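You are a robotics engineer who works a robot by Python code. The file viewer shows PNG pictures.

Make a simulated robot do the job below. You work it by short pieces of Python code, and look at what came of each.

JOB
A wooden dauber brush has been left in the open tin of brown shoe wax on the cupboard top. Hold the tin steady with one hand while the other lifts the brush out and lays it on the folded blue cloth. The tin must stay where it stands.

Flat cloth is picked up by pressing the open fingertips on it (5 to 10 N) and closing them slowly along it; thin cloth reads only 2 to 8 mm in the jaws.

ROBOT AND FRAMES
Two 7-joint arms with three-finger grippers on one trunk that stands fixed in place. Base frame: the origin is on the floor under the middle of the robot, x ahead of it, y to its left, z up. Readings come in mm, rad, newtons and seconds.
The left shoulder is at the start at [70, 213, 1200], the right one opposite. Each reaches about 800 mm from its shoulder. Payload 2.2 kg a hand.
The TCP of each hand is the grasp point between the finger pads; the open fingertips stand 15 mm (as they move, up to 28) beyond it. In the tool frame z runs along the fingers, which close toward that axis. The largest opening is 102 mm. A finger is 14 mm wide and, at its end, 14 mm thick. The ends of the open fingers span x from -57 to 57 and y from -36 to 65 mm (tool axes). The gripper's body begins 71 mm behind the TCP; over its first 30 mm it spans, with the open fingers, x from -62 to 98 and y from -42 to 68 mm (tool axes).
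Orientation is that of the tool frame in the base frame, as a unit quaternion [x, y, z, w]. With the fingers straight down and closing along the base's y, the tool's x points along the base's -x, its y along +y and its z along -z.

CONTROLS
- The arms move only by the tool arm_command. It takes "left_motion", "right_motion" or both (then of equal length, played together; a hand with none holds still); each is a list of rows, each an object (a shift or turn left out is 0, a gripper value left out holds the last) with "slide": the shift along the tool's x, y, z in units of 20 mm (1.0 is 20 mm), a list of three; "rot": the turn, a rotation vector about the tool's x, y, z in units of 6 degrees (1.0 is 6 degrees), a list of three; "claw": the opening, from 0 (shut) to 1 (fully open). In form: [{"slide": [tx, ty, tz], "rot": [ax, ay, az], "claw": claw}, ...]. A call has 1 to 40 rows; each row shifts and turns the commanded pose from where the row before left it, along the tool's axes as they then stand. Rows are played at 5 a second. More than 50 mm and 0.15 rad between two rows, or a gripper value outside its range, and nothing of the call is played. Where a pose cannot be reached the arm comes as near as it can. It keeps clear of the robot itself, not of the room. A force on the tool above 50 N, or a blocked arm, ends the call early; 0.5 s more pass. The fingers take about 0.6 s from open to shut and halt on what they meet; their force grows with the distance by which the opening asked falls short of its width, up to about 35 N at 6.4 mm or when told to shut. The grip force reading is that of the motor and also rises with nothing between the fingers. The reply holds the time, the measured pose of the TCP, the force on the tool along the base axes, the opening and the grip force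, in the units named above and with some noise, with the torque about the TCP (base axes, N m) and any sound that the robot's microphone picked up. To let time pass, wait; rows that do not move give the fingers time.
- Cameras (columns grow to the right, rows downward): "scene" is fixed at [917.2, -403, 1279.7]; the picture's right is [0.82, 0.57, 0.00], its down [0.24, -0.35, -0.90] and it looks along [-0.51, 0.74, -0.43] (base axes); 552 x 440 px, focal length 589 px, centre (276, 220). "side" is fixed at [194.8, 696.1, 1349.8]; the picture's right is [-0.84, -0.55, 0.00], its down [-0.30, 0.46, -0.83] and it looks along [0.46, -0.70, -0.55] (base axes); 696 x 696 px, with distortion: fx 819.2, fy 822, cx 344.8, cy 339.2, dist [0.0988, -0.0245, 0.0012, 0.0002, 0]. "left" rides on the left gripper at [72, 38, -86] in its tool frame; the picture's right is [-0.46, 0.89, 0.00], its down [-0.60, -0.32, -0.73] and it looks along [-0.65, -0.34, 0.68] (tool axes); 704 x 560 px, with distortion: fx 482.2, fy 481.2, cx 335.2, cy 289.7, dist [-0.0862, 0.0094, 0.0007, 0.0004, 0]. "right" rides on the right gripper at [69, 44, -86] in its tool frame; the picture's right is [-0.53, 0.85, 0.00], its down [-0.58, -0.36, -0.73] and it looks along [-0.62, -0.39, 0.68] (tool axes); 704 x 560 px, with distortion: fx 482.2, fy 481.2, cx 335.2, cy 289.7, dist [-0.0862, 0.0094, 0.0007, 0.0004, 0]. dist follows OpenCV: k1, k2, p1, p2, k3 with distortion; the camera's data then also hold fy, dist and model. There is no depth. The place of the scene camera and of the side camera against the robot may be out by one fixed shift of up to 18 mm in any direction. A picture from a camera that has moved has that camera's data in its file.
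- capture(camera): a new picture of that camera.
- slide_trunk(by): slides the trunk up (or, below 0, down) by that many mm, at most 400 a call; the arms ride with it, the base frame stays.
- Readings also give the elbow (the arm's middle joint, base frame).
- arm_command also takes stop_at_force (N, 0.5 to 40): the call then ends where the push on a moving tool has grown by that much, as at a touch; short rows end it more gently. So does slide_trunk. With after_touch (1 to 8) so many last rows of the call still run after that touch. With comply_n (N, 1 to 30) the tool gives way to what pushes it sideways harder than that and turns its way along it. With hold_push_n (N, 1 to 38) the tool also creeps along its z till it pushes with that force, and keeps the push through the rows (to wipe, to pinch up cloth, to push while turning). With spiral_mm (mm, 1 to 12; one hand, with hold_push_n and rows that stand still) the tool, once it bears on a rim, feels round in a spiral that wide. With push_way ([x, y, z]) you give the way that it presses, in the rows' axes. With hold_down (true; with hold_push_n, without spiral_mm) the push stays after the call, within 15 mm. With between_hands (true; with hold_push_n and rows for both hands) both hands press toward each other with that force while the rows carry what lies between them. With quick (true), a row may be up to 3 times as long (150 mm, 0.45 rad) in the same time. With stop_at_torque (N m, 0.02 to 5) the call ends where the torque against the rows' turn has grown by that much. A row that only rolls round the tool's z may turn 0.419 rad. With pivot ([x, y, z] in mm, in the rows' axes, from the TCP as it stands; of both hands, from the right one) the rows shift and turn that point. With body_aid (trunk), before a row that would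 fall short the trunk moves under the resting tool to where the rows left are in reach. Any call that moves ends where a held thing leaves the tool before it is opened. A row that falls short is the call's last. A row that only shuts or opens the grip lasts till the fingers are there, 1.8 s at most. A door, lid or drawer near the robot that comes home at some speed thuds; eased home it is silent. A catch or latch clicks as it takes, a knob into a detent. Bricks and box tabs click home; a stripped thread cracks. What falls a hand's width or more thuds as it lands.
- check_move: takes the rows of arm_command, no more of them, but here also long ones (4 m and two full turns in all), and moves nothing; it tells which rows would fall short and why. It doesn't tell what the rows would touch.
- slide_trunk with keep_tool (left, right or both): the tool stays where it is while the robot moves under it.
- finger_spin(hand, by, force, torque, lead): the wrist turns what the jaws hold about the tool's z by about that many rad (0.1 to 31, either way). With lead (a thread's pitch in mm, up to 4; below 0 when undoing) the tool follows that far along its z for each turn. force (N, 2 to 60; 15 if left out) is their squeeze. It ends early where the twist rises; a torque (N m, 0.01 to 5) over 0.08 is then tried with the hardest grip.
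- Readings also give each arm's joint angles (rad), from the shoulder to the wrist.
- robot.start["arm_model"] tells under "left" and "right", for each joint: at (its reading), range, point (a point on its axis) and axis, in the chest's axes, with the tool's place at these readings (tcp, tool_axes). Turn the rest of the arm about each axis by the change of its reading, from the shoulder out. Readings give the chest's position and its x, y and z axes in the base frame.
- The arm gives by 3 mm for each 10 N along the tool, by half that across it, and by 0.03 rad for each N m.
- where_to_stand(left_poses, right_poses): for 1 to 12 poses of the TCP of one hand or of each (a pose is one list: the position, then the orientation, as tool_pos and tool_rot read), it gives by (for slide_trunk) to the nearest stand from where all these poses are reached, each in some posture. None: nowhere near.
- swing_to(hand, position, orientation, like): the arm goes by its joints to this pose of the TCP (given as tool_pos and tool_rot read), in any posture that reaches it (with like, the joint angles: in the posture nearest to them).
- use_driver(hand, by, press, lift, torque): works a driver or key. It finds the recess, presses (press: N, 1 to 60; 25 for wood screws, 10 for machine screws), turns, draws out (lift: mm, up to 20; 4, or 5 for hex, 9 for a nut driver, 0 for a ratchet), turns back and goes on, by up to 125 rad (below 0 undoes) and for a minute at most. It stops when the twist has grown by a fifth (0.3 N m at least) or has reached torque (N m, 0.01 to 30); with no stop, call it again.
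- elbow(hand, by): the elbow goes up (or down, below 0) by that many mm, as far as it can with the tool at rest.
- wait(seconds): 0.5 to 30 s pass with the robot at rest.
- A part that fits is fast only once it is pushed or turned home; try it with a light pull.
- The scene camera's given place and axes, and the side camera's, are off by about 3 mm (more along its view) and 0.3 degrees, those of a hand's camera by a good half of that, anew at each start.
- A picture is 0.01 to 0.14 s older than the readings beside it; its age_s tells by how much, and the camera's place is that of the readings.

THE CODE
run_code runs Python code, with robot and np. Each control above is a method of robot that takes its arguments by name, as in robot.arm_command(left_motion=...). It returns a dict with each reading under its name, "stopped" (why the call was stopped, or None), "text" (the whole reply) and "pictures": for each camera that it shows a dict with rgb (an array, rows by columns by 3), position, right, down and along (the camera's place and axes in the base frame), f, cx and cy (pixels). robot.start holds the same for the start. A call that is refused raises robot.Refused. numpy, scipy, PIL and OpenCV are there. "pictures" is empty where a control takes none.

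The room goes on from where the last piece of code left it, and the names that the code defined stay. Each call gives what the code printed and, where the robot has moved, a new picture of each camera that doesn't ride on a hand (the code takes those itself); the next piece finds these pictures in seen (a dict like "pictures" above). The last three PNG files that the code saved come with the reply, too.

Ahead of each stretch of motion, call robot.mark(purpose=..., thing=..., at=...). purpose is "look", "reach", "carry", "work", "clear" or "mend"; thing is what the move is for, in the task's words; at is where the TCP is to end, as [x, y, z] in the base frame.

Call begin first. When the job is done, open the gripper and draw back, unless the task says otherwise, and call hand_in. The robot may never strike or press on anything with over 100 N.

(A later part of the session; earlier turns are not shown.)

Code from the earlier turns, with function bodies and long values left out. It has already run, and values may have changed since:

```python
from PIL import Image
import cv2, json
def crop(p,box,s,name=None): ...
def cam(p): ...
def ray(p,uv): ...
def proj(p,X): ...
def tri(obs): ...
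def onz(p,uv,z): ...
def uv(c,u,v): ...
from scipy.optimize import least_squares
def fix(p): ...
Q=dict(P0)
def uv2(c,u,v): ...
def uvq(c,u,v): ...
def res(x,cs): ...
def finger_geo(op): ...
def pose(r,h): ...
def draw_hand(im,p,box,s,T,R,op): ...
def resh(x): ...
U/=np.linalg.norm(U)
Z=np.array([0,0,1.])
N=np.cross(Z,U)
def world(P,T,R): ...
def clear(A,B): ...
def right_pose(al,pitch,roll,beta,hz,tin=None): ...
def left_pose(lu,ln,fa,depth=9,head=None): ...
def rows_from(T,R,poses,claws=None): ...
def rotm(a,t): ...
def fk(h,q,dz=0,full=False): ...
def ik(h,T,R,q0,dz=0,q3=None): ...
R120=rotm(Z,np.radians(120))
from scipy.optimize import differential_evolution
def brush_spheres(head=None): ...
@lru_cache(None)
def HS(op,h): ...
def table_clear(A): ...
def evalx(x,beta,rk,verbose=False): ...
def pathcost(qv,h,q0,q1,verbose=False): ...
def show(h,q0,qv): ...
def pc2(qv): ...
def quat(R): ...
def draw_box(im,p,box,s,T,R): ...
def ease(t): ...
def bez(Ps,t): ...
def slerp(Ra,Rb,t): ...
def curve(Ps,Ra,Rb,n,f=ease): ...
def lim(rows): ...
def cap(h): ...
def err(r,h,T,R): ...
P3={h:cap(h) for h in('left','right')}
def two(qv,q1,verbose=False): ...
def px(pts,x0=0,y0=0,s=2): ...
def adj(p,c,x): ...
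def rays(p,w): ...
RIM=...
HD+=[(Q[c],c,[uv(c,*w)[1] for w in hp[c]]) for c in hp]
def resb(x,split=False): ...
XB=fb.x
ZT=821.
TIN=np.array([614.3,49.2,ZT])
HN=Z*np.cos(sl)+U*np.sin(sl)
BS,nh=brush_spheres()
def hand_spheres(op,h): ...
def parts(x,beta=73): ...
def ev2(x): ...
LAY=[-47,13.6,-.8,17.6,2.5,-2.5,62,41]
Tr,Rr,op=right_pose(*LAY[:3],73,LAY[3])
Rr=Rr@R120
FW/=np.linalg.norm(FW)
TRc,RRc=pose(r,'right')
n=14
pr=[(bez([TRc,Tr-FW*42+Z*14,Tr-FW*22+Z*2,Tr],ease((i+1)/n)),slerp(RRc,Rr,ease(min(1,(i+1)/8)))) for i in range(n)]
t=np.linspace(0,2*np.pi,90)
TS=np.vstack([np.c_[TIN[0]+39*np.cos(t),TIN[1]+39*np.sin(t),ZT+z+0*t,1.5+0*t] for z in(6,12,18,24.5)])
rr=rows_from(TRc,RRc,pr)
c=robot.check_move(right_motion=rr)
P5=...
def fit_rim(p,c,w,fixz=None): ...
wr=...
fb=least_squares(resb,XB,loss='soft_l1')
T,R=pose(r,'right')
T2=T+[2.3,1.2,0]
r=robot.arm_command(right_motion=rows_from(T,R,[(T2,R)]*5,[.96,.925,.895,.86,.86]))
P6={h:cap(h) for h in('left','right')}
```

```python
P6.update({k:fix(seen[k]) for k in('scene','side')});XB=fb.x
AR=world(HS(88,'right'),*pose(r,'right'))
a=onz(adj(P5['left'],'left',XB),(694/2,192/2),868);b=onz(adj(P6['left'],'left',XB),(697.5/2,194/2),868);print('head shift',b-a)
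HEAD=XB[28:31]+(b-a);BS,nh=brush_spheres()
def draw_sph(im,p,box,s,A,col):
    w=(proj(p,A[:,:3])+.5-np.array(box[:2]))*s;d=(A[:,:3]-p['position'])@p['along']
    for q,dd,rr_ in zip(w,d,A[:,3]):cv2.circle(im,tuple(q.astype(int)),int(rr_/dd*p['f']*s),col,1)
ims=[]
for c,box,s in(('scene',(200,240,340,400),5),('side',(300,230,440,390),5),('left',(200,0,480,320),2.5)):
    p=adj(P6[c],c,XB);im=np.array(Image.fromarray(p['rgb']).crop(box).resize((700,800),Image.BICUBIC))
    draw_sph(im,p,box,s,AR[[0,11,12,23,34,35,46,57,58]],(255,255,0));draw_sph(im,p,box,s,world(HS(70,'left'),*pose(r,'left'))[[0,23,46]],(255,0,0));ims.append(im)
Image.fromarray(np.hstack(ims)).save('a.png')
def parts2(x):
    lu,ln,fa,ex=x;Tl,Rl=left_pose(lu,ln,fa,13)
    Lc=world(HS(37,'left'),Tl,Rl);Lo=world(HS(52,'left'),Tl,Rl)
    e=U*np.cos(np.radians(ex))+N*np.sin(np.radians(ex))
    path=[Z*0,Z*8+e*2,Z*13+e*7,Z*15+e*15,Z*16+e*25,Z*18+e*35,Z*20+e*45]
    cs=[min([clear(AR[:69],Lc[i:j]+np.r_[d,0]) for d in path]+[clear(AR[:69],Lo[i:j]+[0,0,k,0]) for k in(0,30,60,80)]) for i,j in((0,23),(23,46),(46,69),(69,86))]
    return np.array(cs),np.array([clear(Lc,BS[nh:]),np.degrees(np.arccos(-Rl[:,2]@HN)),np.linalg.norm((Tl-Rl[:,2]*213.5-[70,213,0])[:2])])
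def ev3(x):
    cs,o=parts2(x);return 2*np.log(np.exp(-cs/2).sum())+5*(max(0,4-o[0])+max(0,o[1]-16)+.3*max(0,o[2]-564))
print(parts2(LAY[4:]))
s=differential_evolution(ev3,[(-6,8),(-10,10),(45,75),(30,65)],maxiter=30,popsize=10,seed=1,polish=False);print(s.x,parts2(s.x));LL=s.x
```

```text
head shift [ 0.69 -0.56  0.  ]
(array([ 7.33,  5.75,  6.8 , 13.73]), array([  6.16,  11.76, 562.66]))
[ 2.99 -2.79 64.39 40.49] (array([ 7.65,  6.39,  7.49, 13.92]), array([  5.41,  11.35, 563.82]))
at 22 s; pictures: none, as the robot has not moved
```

View /workdir/runs/start0/a.png

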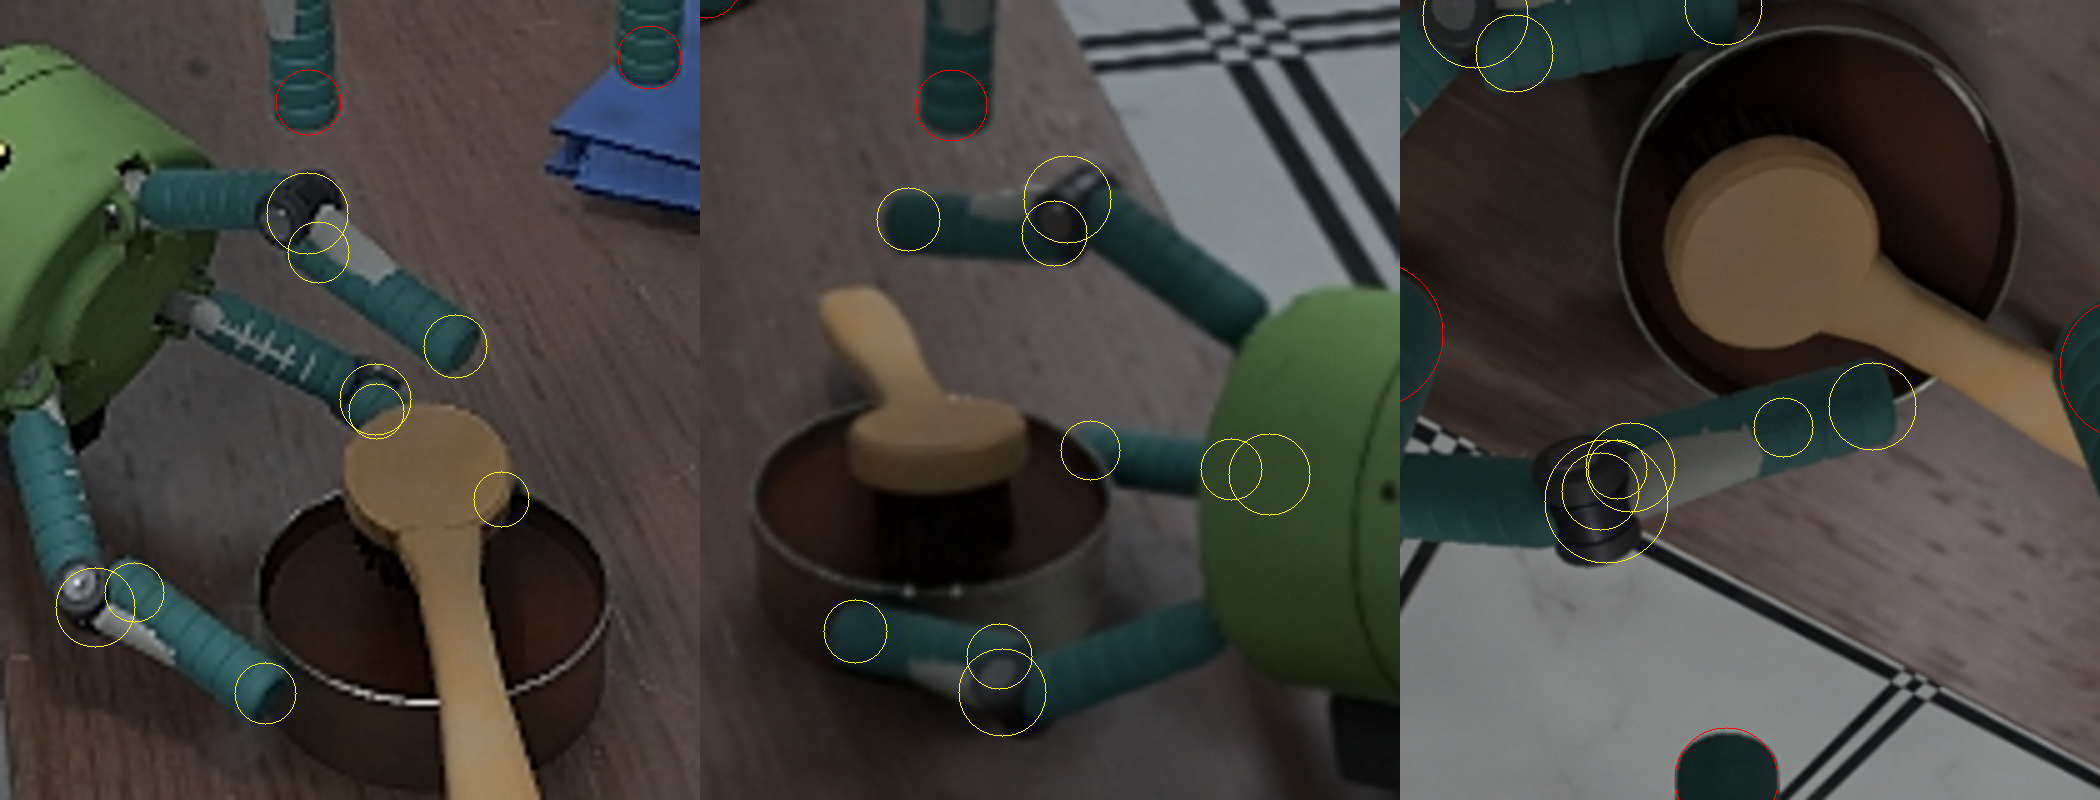

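```python
LL=np.array([2.7,-2.7,64,40.5]);Tl,Rl=left_pose(*LL[:3],13)
TLc,RLc=pose(r,'left');n=16
pl=[(bez([TLc,Tl+Z*95,Tl+Z*70,Tl+Z*35,Tl],ease((i+1)/n)),slerp(RLc,Rl,min(1,(i+1)/6))) for i in range(n)]
cl_=[.70]*7+[.66,.62,.58,.54]+[.54]*5
print([(round(clear(AR,world(HS(round(c*100),'left'),*a)),1).item(),round(clear(np.vstack([BS,TS]),world(HS(round(c*100),'left'),*a)),1).item()) for a,c in zip(pl,cl_)])
lr=rows_from(TLc,RLc,pl,cl_);c=robot.check_move(left_motion=lr);print(c['text'],Tl)
if 'every row' in c['text'] and min(clear(AR,world(HS(round(c*100),'left'),*a)) for a,c in zip(pl,cl_))>6:
    robot.mark(purpose='reach',thing='wooden dauber brush',at=Tl.tolist())
    r=robot.arm_command(left_motion=lr,stop_at_force=4);print(r['text']);print(err(r,'left',Tl,Rl))
    r7=r;P7={h:cap(h) for h in('left','right')}
    for h in P7:crop(P7[h],(0,0,704,560),2,h+'.png')
```

```text
[(32.0, 96.0), (30.7, 93.7), (28.6, 90.1), (26.2, 85.3), (23.7, 78.9), (21.7, 71.4), (20.9, 63.0), (16.4, 52.3), (15.0, 41.0), (14.0, 29.7), (12.1, 19.2), (12.6, 12.5), (12.4, 8.9), (11.4, 8.3), (8.1, 7.7), (6.9, 6.5)]
every row is in reach [606.92  56.85 880.5 ]
clock: 27.2
left_tool_pos: [607.6, 56.5, 881.1]
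left_tool_rot: [0.592, 0.805, 0.025, -0.018]
left_contact_force: [0.5, 0.0, 0.3]
left_moment: [0.0, -0.01, -0.03]
left_grip_width: 52.7
left_gripper_force: 0.0
left_joint angles: [1.234, -0.07, -1.033, 0.559, 0.874, -1.588, -0.728]
left_elbow: [356.4, 165.3, 1116.2]
right_tool_pos: [594.2, 49.3, 866.9]
right_tool_rot: [0.754, -0.222, 0.603, -0.14]
right_contact_force: [0.3, 0.0, 0.6]
right_moment: [-0.02, 0.02, 0.0]
right_grip_width: 88.0
right_gripper_force: 14.0
right_joint angles: [0.871, 0.016, -1.616, 1.237, -0.471, -1.335, -0.846]
right_elbow: [297.9, -187.1, 1005.3]
left joints allow a turn about the tool's z of: [2.269, -3.84]
trunk travel left (down, up): [-738.0, 202.0]
chest position: [0.3, 0.5, 1201.0]
chest axes: [[1.0, 0.0, -0.0001], [0.0, 1.0, 0.0], [0.0001, 0.0, 1.0]]
(array([ 0.68, -0.35,  0.6 ]), array([-0.28,  0.07, -0.24]))
at 27 s; pictures: scene, side, left.png, right.png
```

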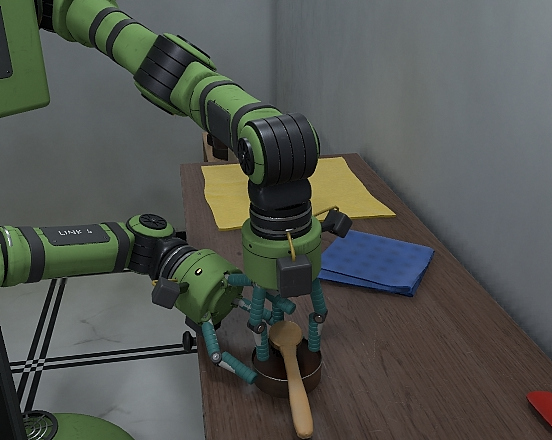

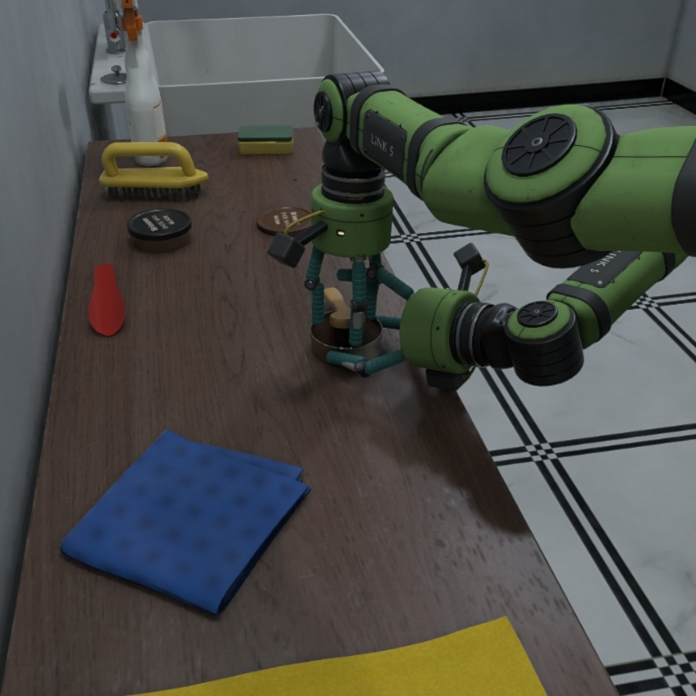

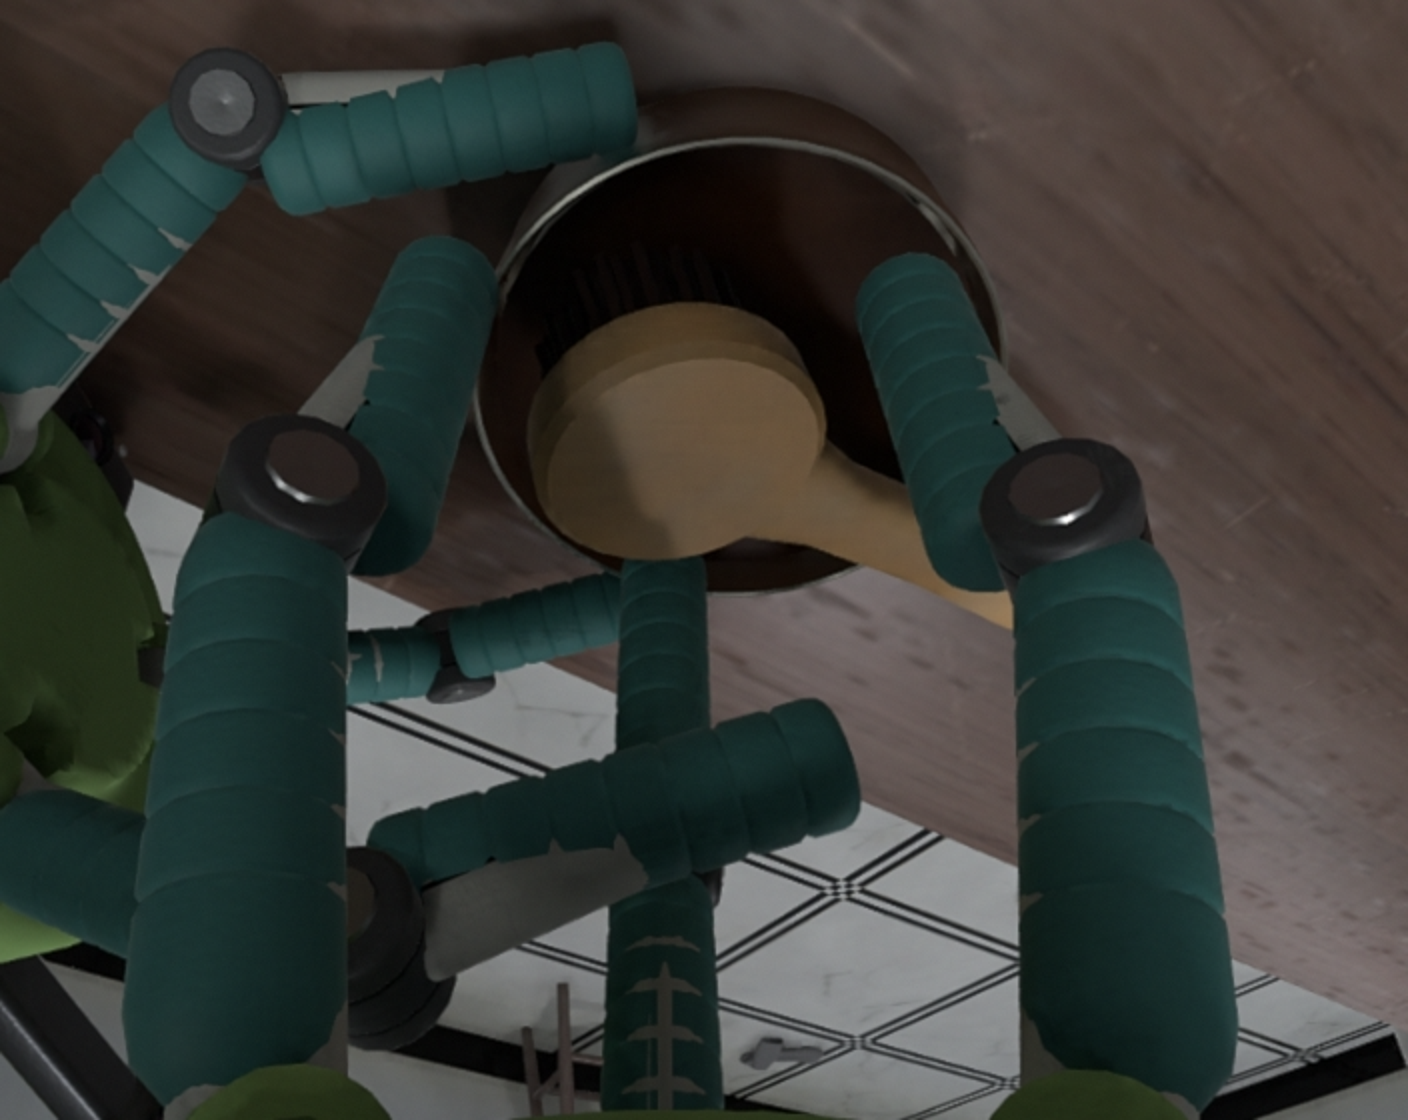

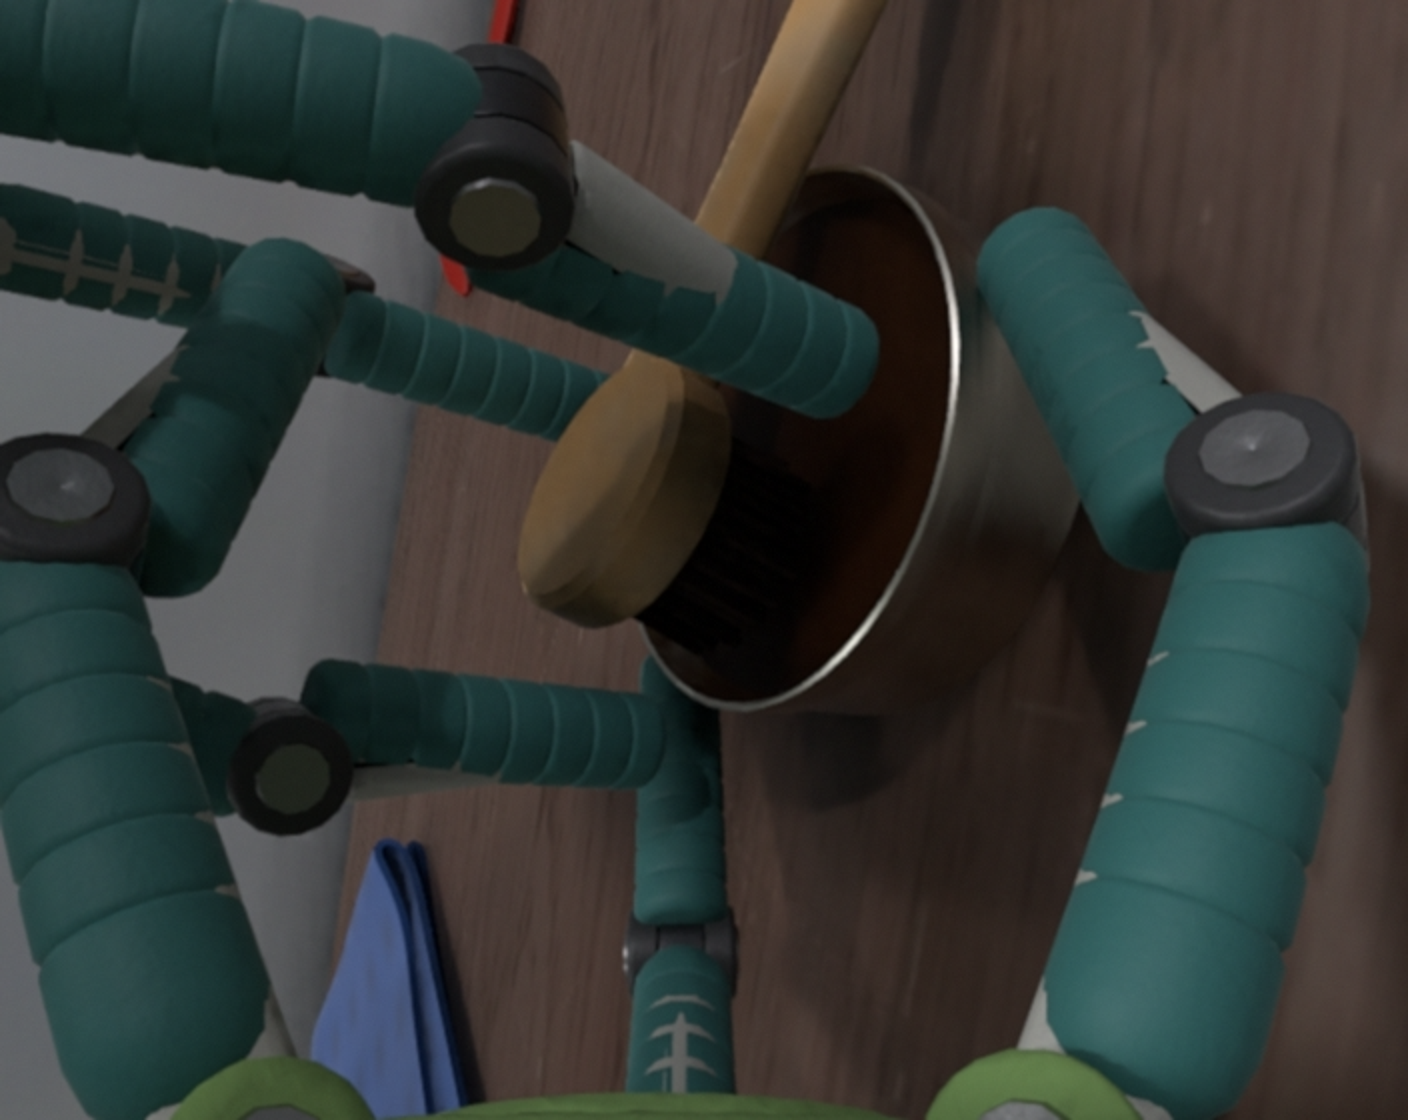

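```python
robot.mark(purpose='reach',thing='wooden dauber brush',at=Tl.tolist())
r=robot.arm_command(left_motion=[{'claw':c} for c in(.47,.42,.38,.34,.34)]);print(r['text'])
r8=r;P8={h:cap(h) for h in('left','right')}
for h in P8:crop(P8[h],(0,0,704,560),2,h+'.png')
```

```text
clock: 28.5
left_tool_pos: [607.7, 57.0, 881.4]
left_tool_rot: [0.592, 0.805, 0.025, -0.018]
left_contact_force: [0.0, 1.1, -0.2]
left_mean force: [0.0, -0.07, 0.05]
left_moment: [0.01, 0.0, -0.01]
left_grip_width: 35.9
left_gripper_force: 20.7
left_joint angles: [1.23, -0.065, -1.033, 0.569, 0.873, -1.592, -0.724]
left_elbow: [356.7, 167.3, 1117.3]
right_tool_pos: [594.2, 49.3, 866.9]
right_tool_rot: [0.754, -0.222, 0.603, -0.14]
right_contact_force: [-0.7, -0.3, -0.7]
right_mean force: [-0.07, -0.01, -0.01]
right_moment: [0.0, -0.03, 0.02]
right_grip_width: 88.0
right_gripper_force: 13.7
right_joint angles: [0.871, 0.016, -1.616, 1.237, -0.471, -1.335, -0.846]
right_elbow: [297.9, -187.1, 1005.3]
left joints allow a turn about the tool's z of: [2.269, -3.84]
trunk travel left (down, up): [-738.0, 202.0]
chest position: [0.3, 0.5, 1201.0]
chest axes: [[1.0, 0.0, -0.0001], [0.0, 1.0, 0.0], [0.0001, 0.0, 1.0]]
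at 29 s; pictures: scene, side, left.png, right.png
```

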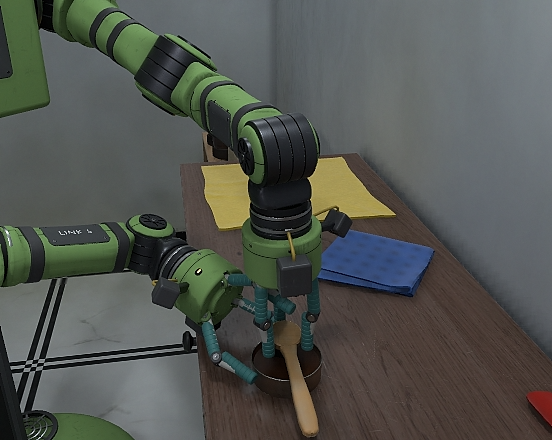

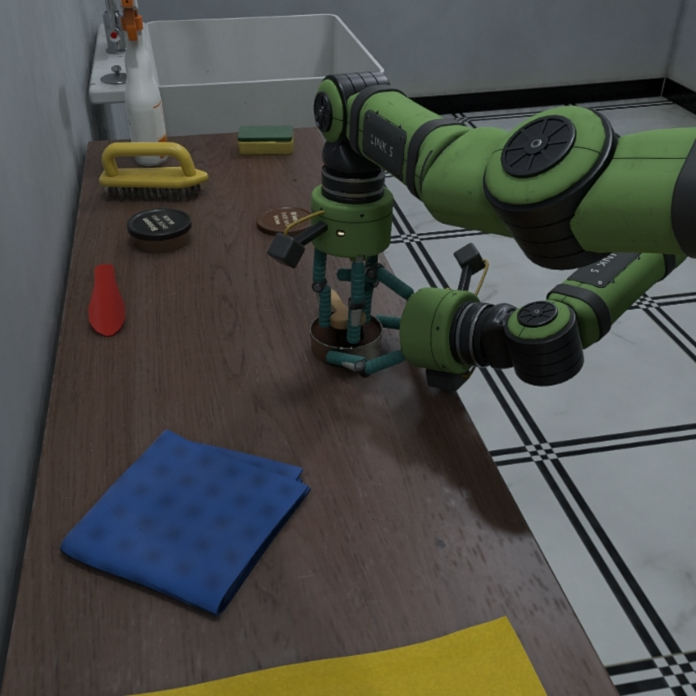

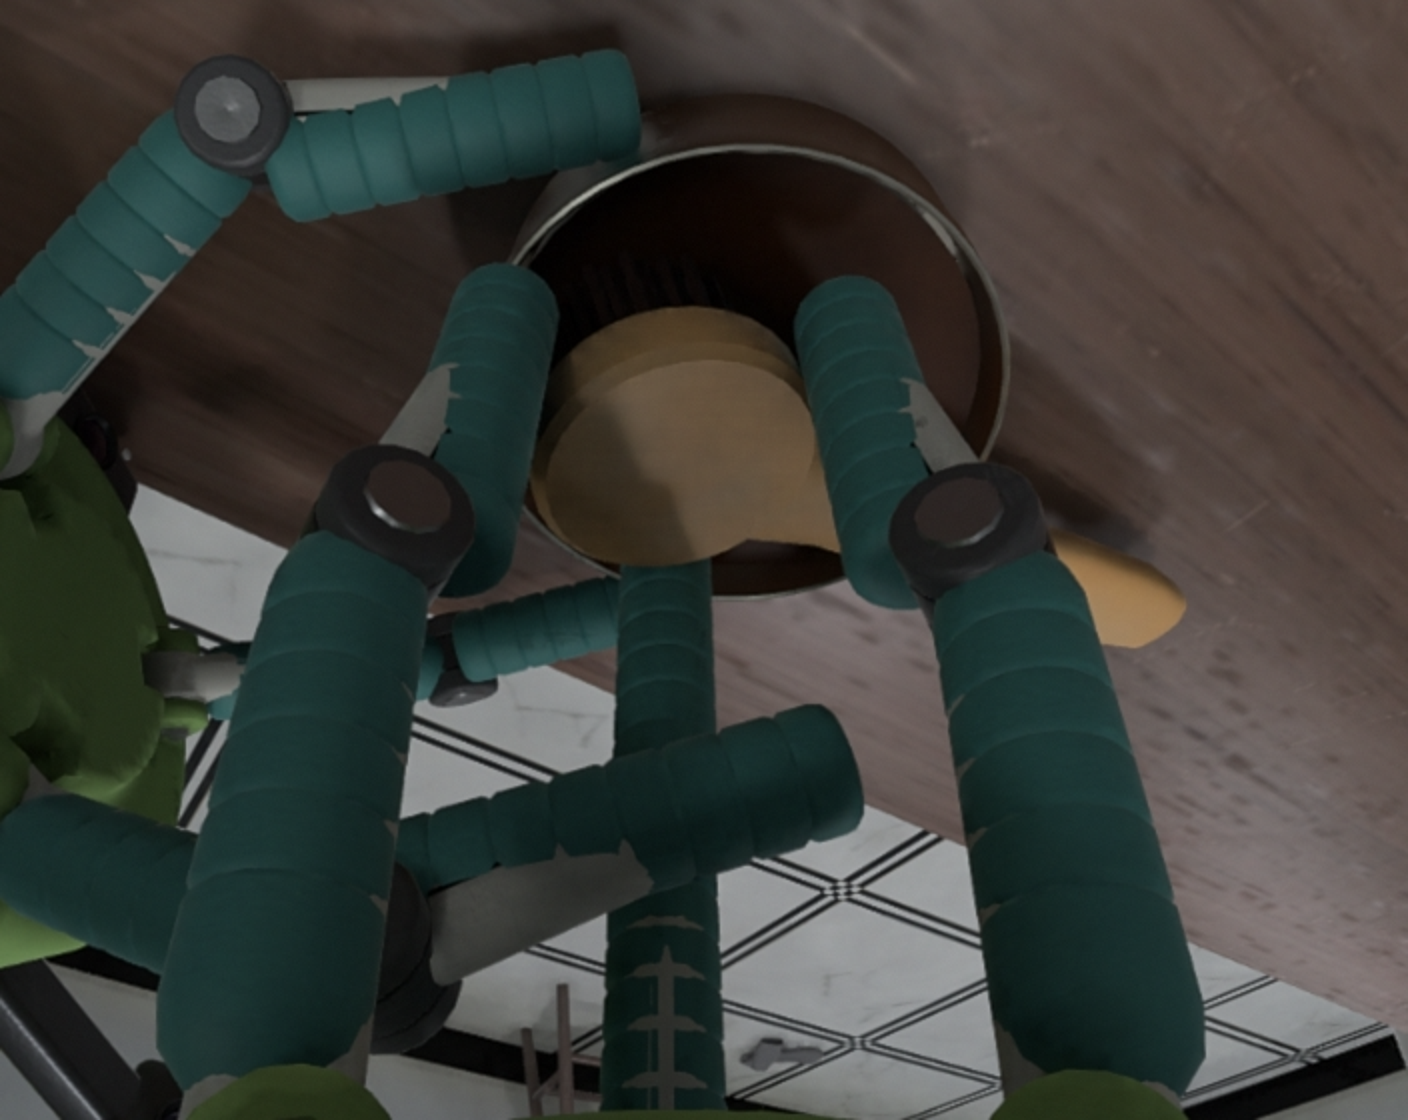

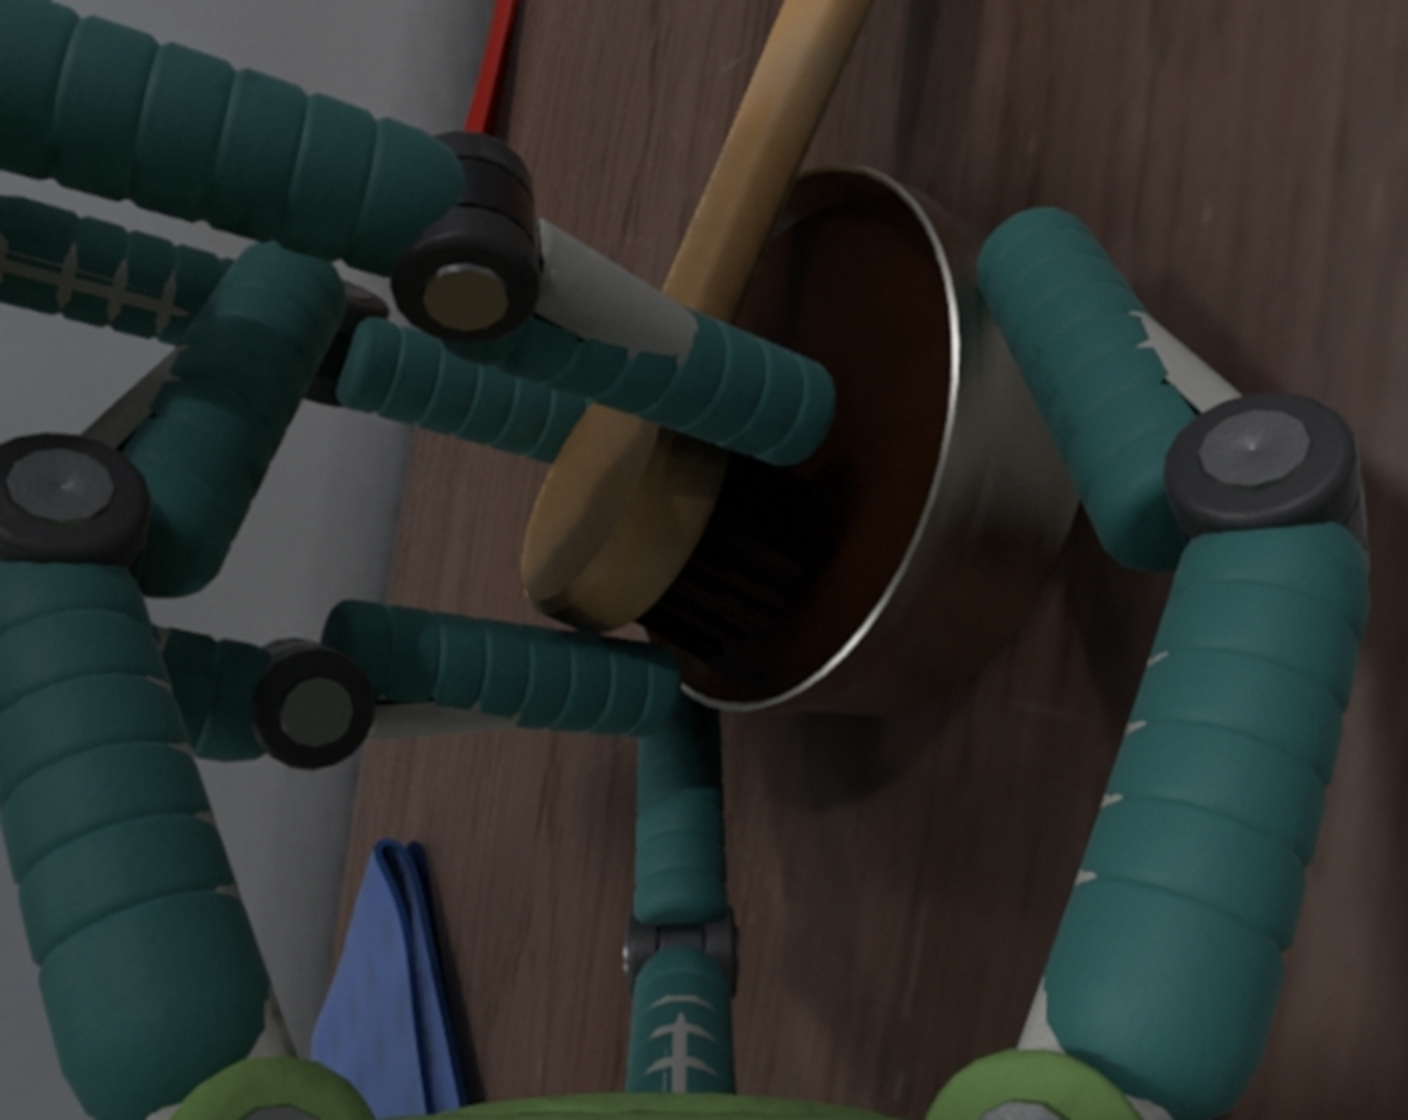

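```python
P8.update({k:fix(seen[k]) for k in('scene','side')})
TG,RG=pose(r,'left')
e1=tri([(adj(Q['scene'],'scene',XB),uv('scene',452,785)[1]),(adj(Q['left'],'left',XB),uv('left',320,692)[1]),(adj(P3['left'],'left',XB),(818/2,242/2)),(adj(Q['right'],'right',XB),uv('right',812,636)[1])])
e2=tri([(adj(P8['scene'],'scene',XB),(311.5,434)),(adj(P8['left'],'left',XB),(1166/2,630/2))]);print(e1,e2)
crop(P8['scene'],(240,300,350,440),6,'a.png')
Mb=rotm(Z,np.radians(2.3))@rotm(N,np.radians(-2.5));c0=HEAD-HN*5
BG=np.c_[c0+(BS[:,:3]-c0)@Mb.T,BS[:,3]];BT=np.c_[(BG[:,:3]-TG)@RG,BG[:,3]]
e=U*np.cos(np.radians(40))+N*np.sin(np.radians(40));side=np.cross(Z,e);ax=np.cross(e,Z)
kn=np.array([[0,0,0],[0.6,-.1,4],[2,-.3,9],[5,-.5,13.5],[10,-.7,16],[16,-.7,17],[23,-.5,18],[30,-.3,19],[37,0,20.5],[44,0.5,23],[50,1.5,27],[55,4,33]])
px_=[(TG+e*a+side*b+Z*c,rotm(ax,np.radians(a*.2))@RG) for a,b,c in kn[1:]]
for T,R in px_:
    L=world(HS(36,'left'),T,R);B=world(BT,T,R)
    print(T,[round(clear(AR,L[i:j]),1).item() for i,j in((0,23),(23,46),(46,69),(69,999))],'brush-right %.1f brush-tin %.1f reach %.0f'%(clear(AR,B),clear(TS,B),np.linalg.norm(T-R[:,2]*213.5-[70,213,1201])))
lr=rows_from(TG,RG,px_);print(robot.check_move(left_motion=lr)['text'])
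```

```text
(array([691.04, -29.27, 835.02]), [1.8, 1.0, 1.6, 1.5]) (array([695.3 , -25.6 , 835.25]), [0.6, 0.6])
[608.29  56.83 885.4 ] [8.4, 11.0, 9.2, 18.5] brush-right 12.7 brush-tin 7.0 reach 573
[609.65  56.48 890.4 ] [6.9, 8.1, 9.5, 23.3] brush-right 15.8 brush-tin 10.8 reach 572
[612.61  55.95 894.9 ] [7.6, 6.2, 9.9, 27.6] brush-right 19.4 brush-tin 15.0 reach 573
[617.56  55.19 897.4 ] [10.9, 5.8, 8.6, 29.8] brush-right 22.0 brush-tin 17.5 reach 573
[623.52  54.53 898.4 ] [15.6, 5.9, 8.0, 30.7] brush-right 19.8 brush-tin 16.2 reach 575
[630.5   53.95 899.4 ] [21.5, 6.4, 7.6, 32.0] brush-right 17.6 brush-tin 12.8 reach 576
[637.48  53.37 900.4 ] [27.6, 8.9, 7.5, 33.5] brush-right 16.8 brush-tin 10.6 reach 578
[644.47  52.89 901.9 ] [34.0, 12.8, 7.7, 35.8] brush-right 17.5 brush-tin 11.2 reach 580
[651.48  52.61 904.4 ] [40.7, 17.7, 9.5, 39.3] brush-right 19.1 brush-tin 13.6 reach 581
[657.56  52.94 908.4 ] [47.1, 22.4, 13.2, 44.2] brush-right 20.7 brush-tin 17.7 reach 582
[662.8   54.87 914.4 ] [53.5, 26.5, 18.8, 50.6] brush-right 22.4 brush-tin 24.0 reach 582
every row is in reach
at 29 s; pictures: scene, side, a.png
```

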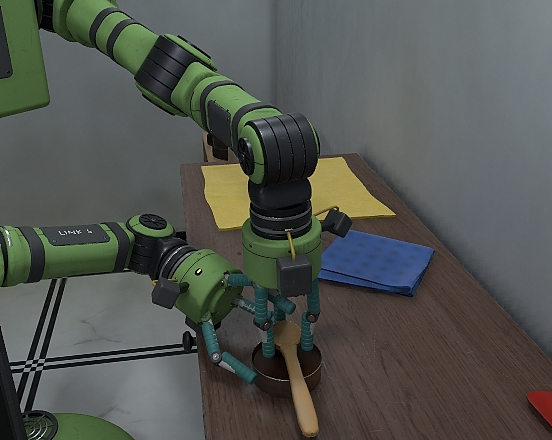

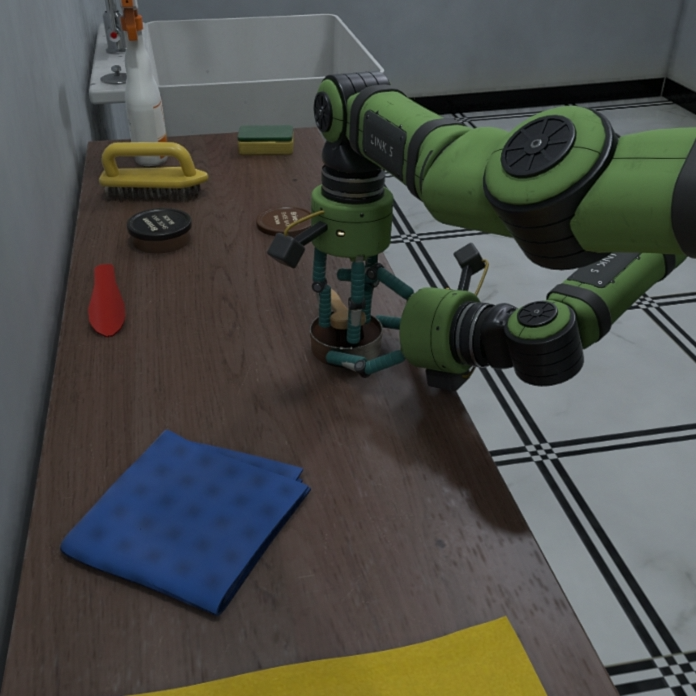

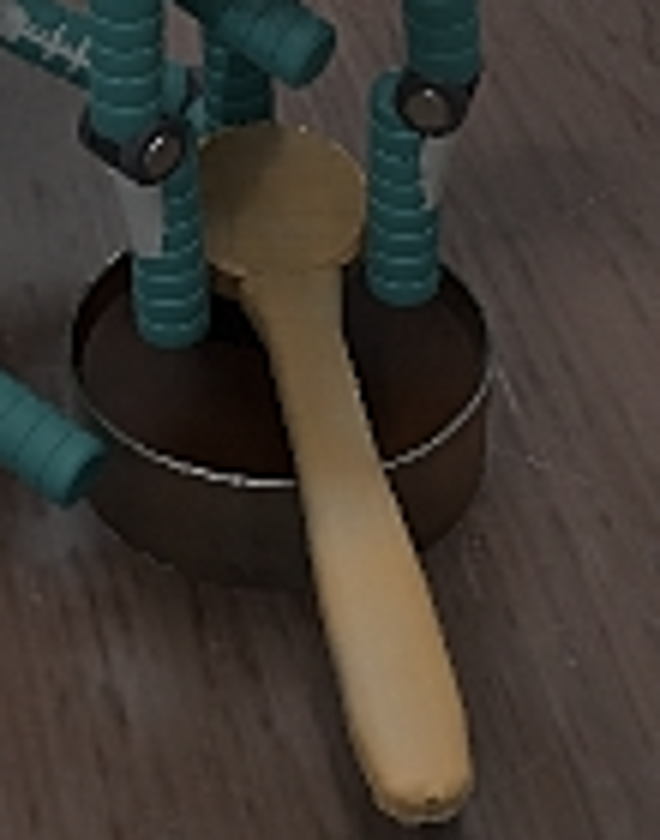

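```python
Mb=rotm(Z,np.radians(2.6))@rotm(N,np.radians(1.0))
BG=np.c_[c0+(BS[:,:3]-c0)@Mb.T,BS[:,3]];BT=np.c_[(BG[:,:3]-TG)@RG,BG[:,3]]
kn=np.array([[0.7,-.2,4],[2.3,-.6,9],[5,-1,13],[10,-1.4,15.5],[16,-1.3,16.5],[22,-1,17.5],[28,-.8,18.5],[34,-.8,19.5],[40,-.8,21],[45,-.6,23],[50,0,26]])
px_=[(TG+e*a+side*b+Z*c,rotm(ax,np.radians(a*.26))@RG) for a,b,c in kn]
m=[]
for T,R in px_:
    L=world(HS(36,'left'),T,R);B=world(BT,T,R);m.append(min(clear(AR,L),clear(AR,B)))
    print(T,[round(clear(AR,L[i:j]),1).item() for i,j in((0,23),(23,46),(46,69),(69,999))],'brush-right %.1f brush-tin %.1f reach %.0f'%(clear(AR,B),clear(TS,B),np.linalg.norm(T-R[:,2]*213.5-[70,213,1201])))
lr=rows_from(TG,RG,px_);c=robot.check_move(left_motion=lr);print(c['text'])
if 'every row' in c['text'] and min(m)>5:
    robot.mark(purpose='carry',thing='wooden dauber brush',at=[538,374,876])
    r=robot.arm_command(left_motion=lr,stop_at_force=6);print(r['text']);print(err(r,'left',*px_[-1]))
    r9=r;P9={h:cap(h) for h in('left','right')}
    for h in P9:crop(P9[h],(0,0,704,560),2,h+'.png')
```

```text
[608.37  56.72 885.4 ] [8.3, 11.0, 9.1, 18.5] brush-right 12.3 brush-tin 3.8 reach 573
[609.92  56.15 890.4 ] [6.7, 8.3, 9.2, 23.3] brush-right 15.7 brush-tin 9.3 reach 572
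[612.56  55.45 894.4 ] [7.2, 6.9, 9.4, 27.0] brush-right 19.3 brush-tin 14.3 reach 572
[617.48  54.5  896.9 ] [10.3, 6.6, 8.2, 29.0] brush-right 21.9 brush-tin 17.6 reach 571
[623.46  53.93 897.9 ] [15.0, 6.5, 7.5, 29.5] brush-right 19.8 brush-tin 16.1 reach 572
[629.45  53.56 898.9 ] [20.0, 6.6, 7.3, 30.2] brush-right 17.8 brush-tin 13.0 reach 572
[635.44  53.09 899.9 ] [25.2, 8.2, 7.1, 31.0] brush-right 16.8 brush-tin 10.8 reach 572
[641.4   52.43 900.9 ] [30.5, 11.2, 6.8, 32.0] brush-right 17.2 brush-tin 10.2 reach 572
[647.36  51.76 902.4 ] [35.9, 15.0, 6.9, 33.6] brush-right 18.4 brush-tin 11.3 reach 572
[652.35  51.41 904.4 ] [40.6, 18.6, 8.4, 35.8] brush-right 19.9 brush-tin 13.3 reach 572
[657.39  51.45 907.4 ] [45.8, 22.5, 11.3, 39.0] brush-right 21.7 brush-tin 16.5 reach 572
every row is in reach
clock: 31.5
left_tool_pos: [658.0, 50.5, 905.8]
left_tool_rot: [0.583, 0.804, 0.085, 0.079]
left_contact_force: [-0.2, 0.1, -0.3]
left_moment: [-0.01, -0.01, -0.01]
left_grip_width: 35.9
left_gripper_force: 20.5
left_joint angles: [1.264, -0.066, -1.038, 0.581, 0.789, -1.424, -0.689]
left_elbow: [362.5, 167.6, 1125.6]
right_tool_pos: [594.2, 49.3, 866.9]
right_tool_rot: [0.754, -0.222, 0.603, -0.14]
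right_contact_force: [0.2, 0.3, -0.2]
right_moment: [-0.02, 0.05, 0.03]
right_grip_width: 88.0
right_gripper_force: 13.4
right_joint angles: [0.871, 0.016, -1.616, 1.237, -0.473, -1.335, -0.845]
right_elbow: [297.9, -187.1, 1005.3]
left joints allow a turn about the tool's z of: [2.269, -3.84]
trunk travel left (down, up): [-738.0, 202.0]
chest position: [0.3, 0.6, 1201.0]
chest axes: [[1.0, 0.0, -0.0001], [0.0, 1.0, -0.0001], [0.0001, 0.0001, 1.0]]
(array([ 0.61, -0.95, -1.6 ]), array([ 0.37, -0.15,  0.41]))
at 32 s; pictures: scene, side, left.png, right.png
```

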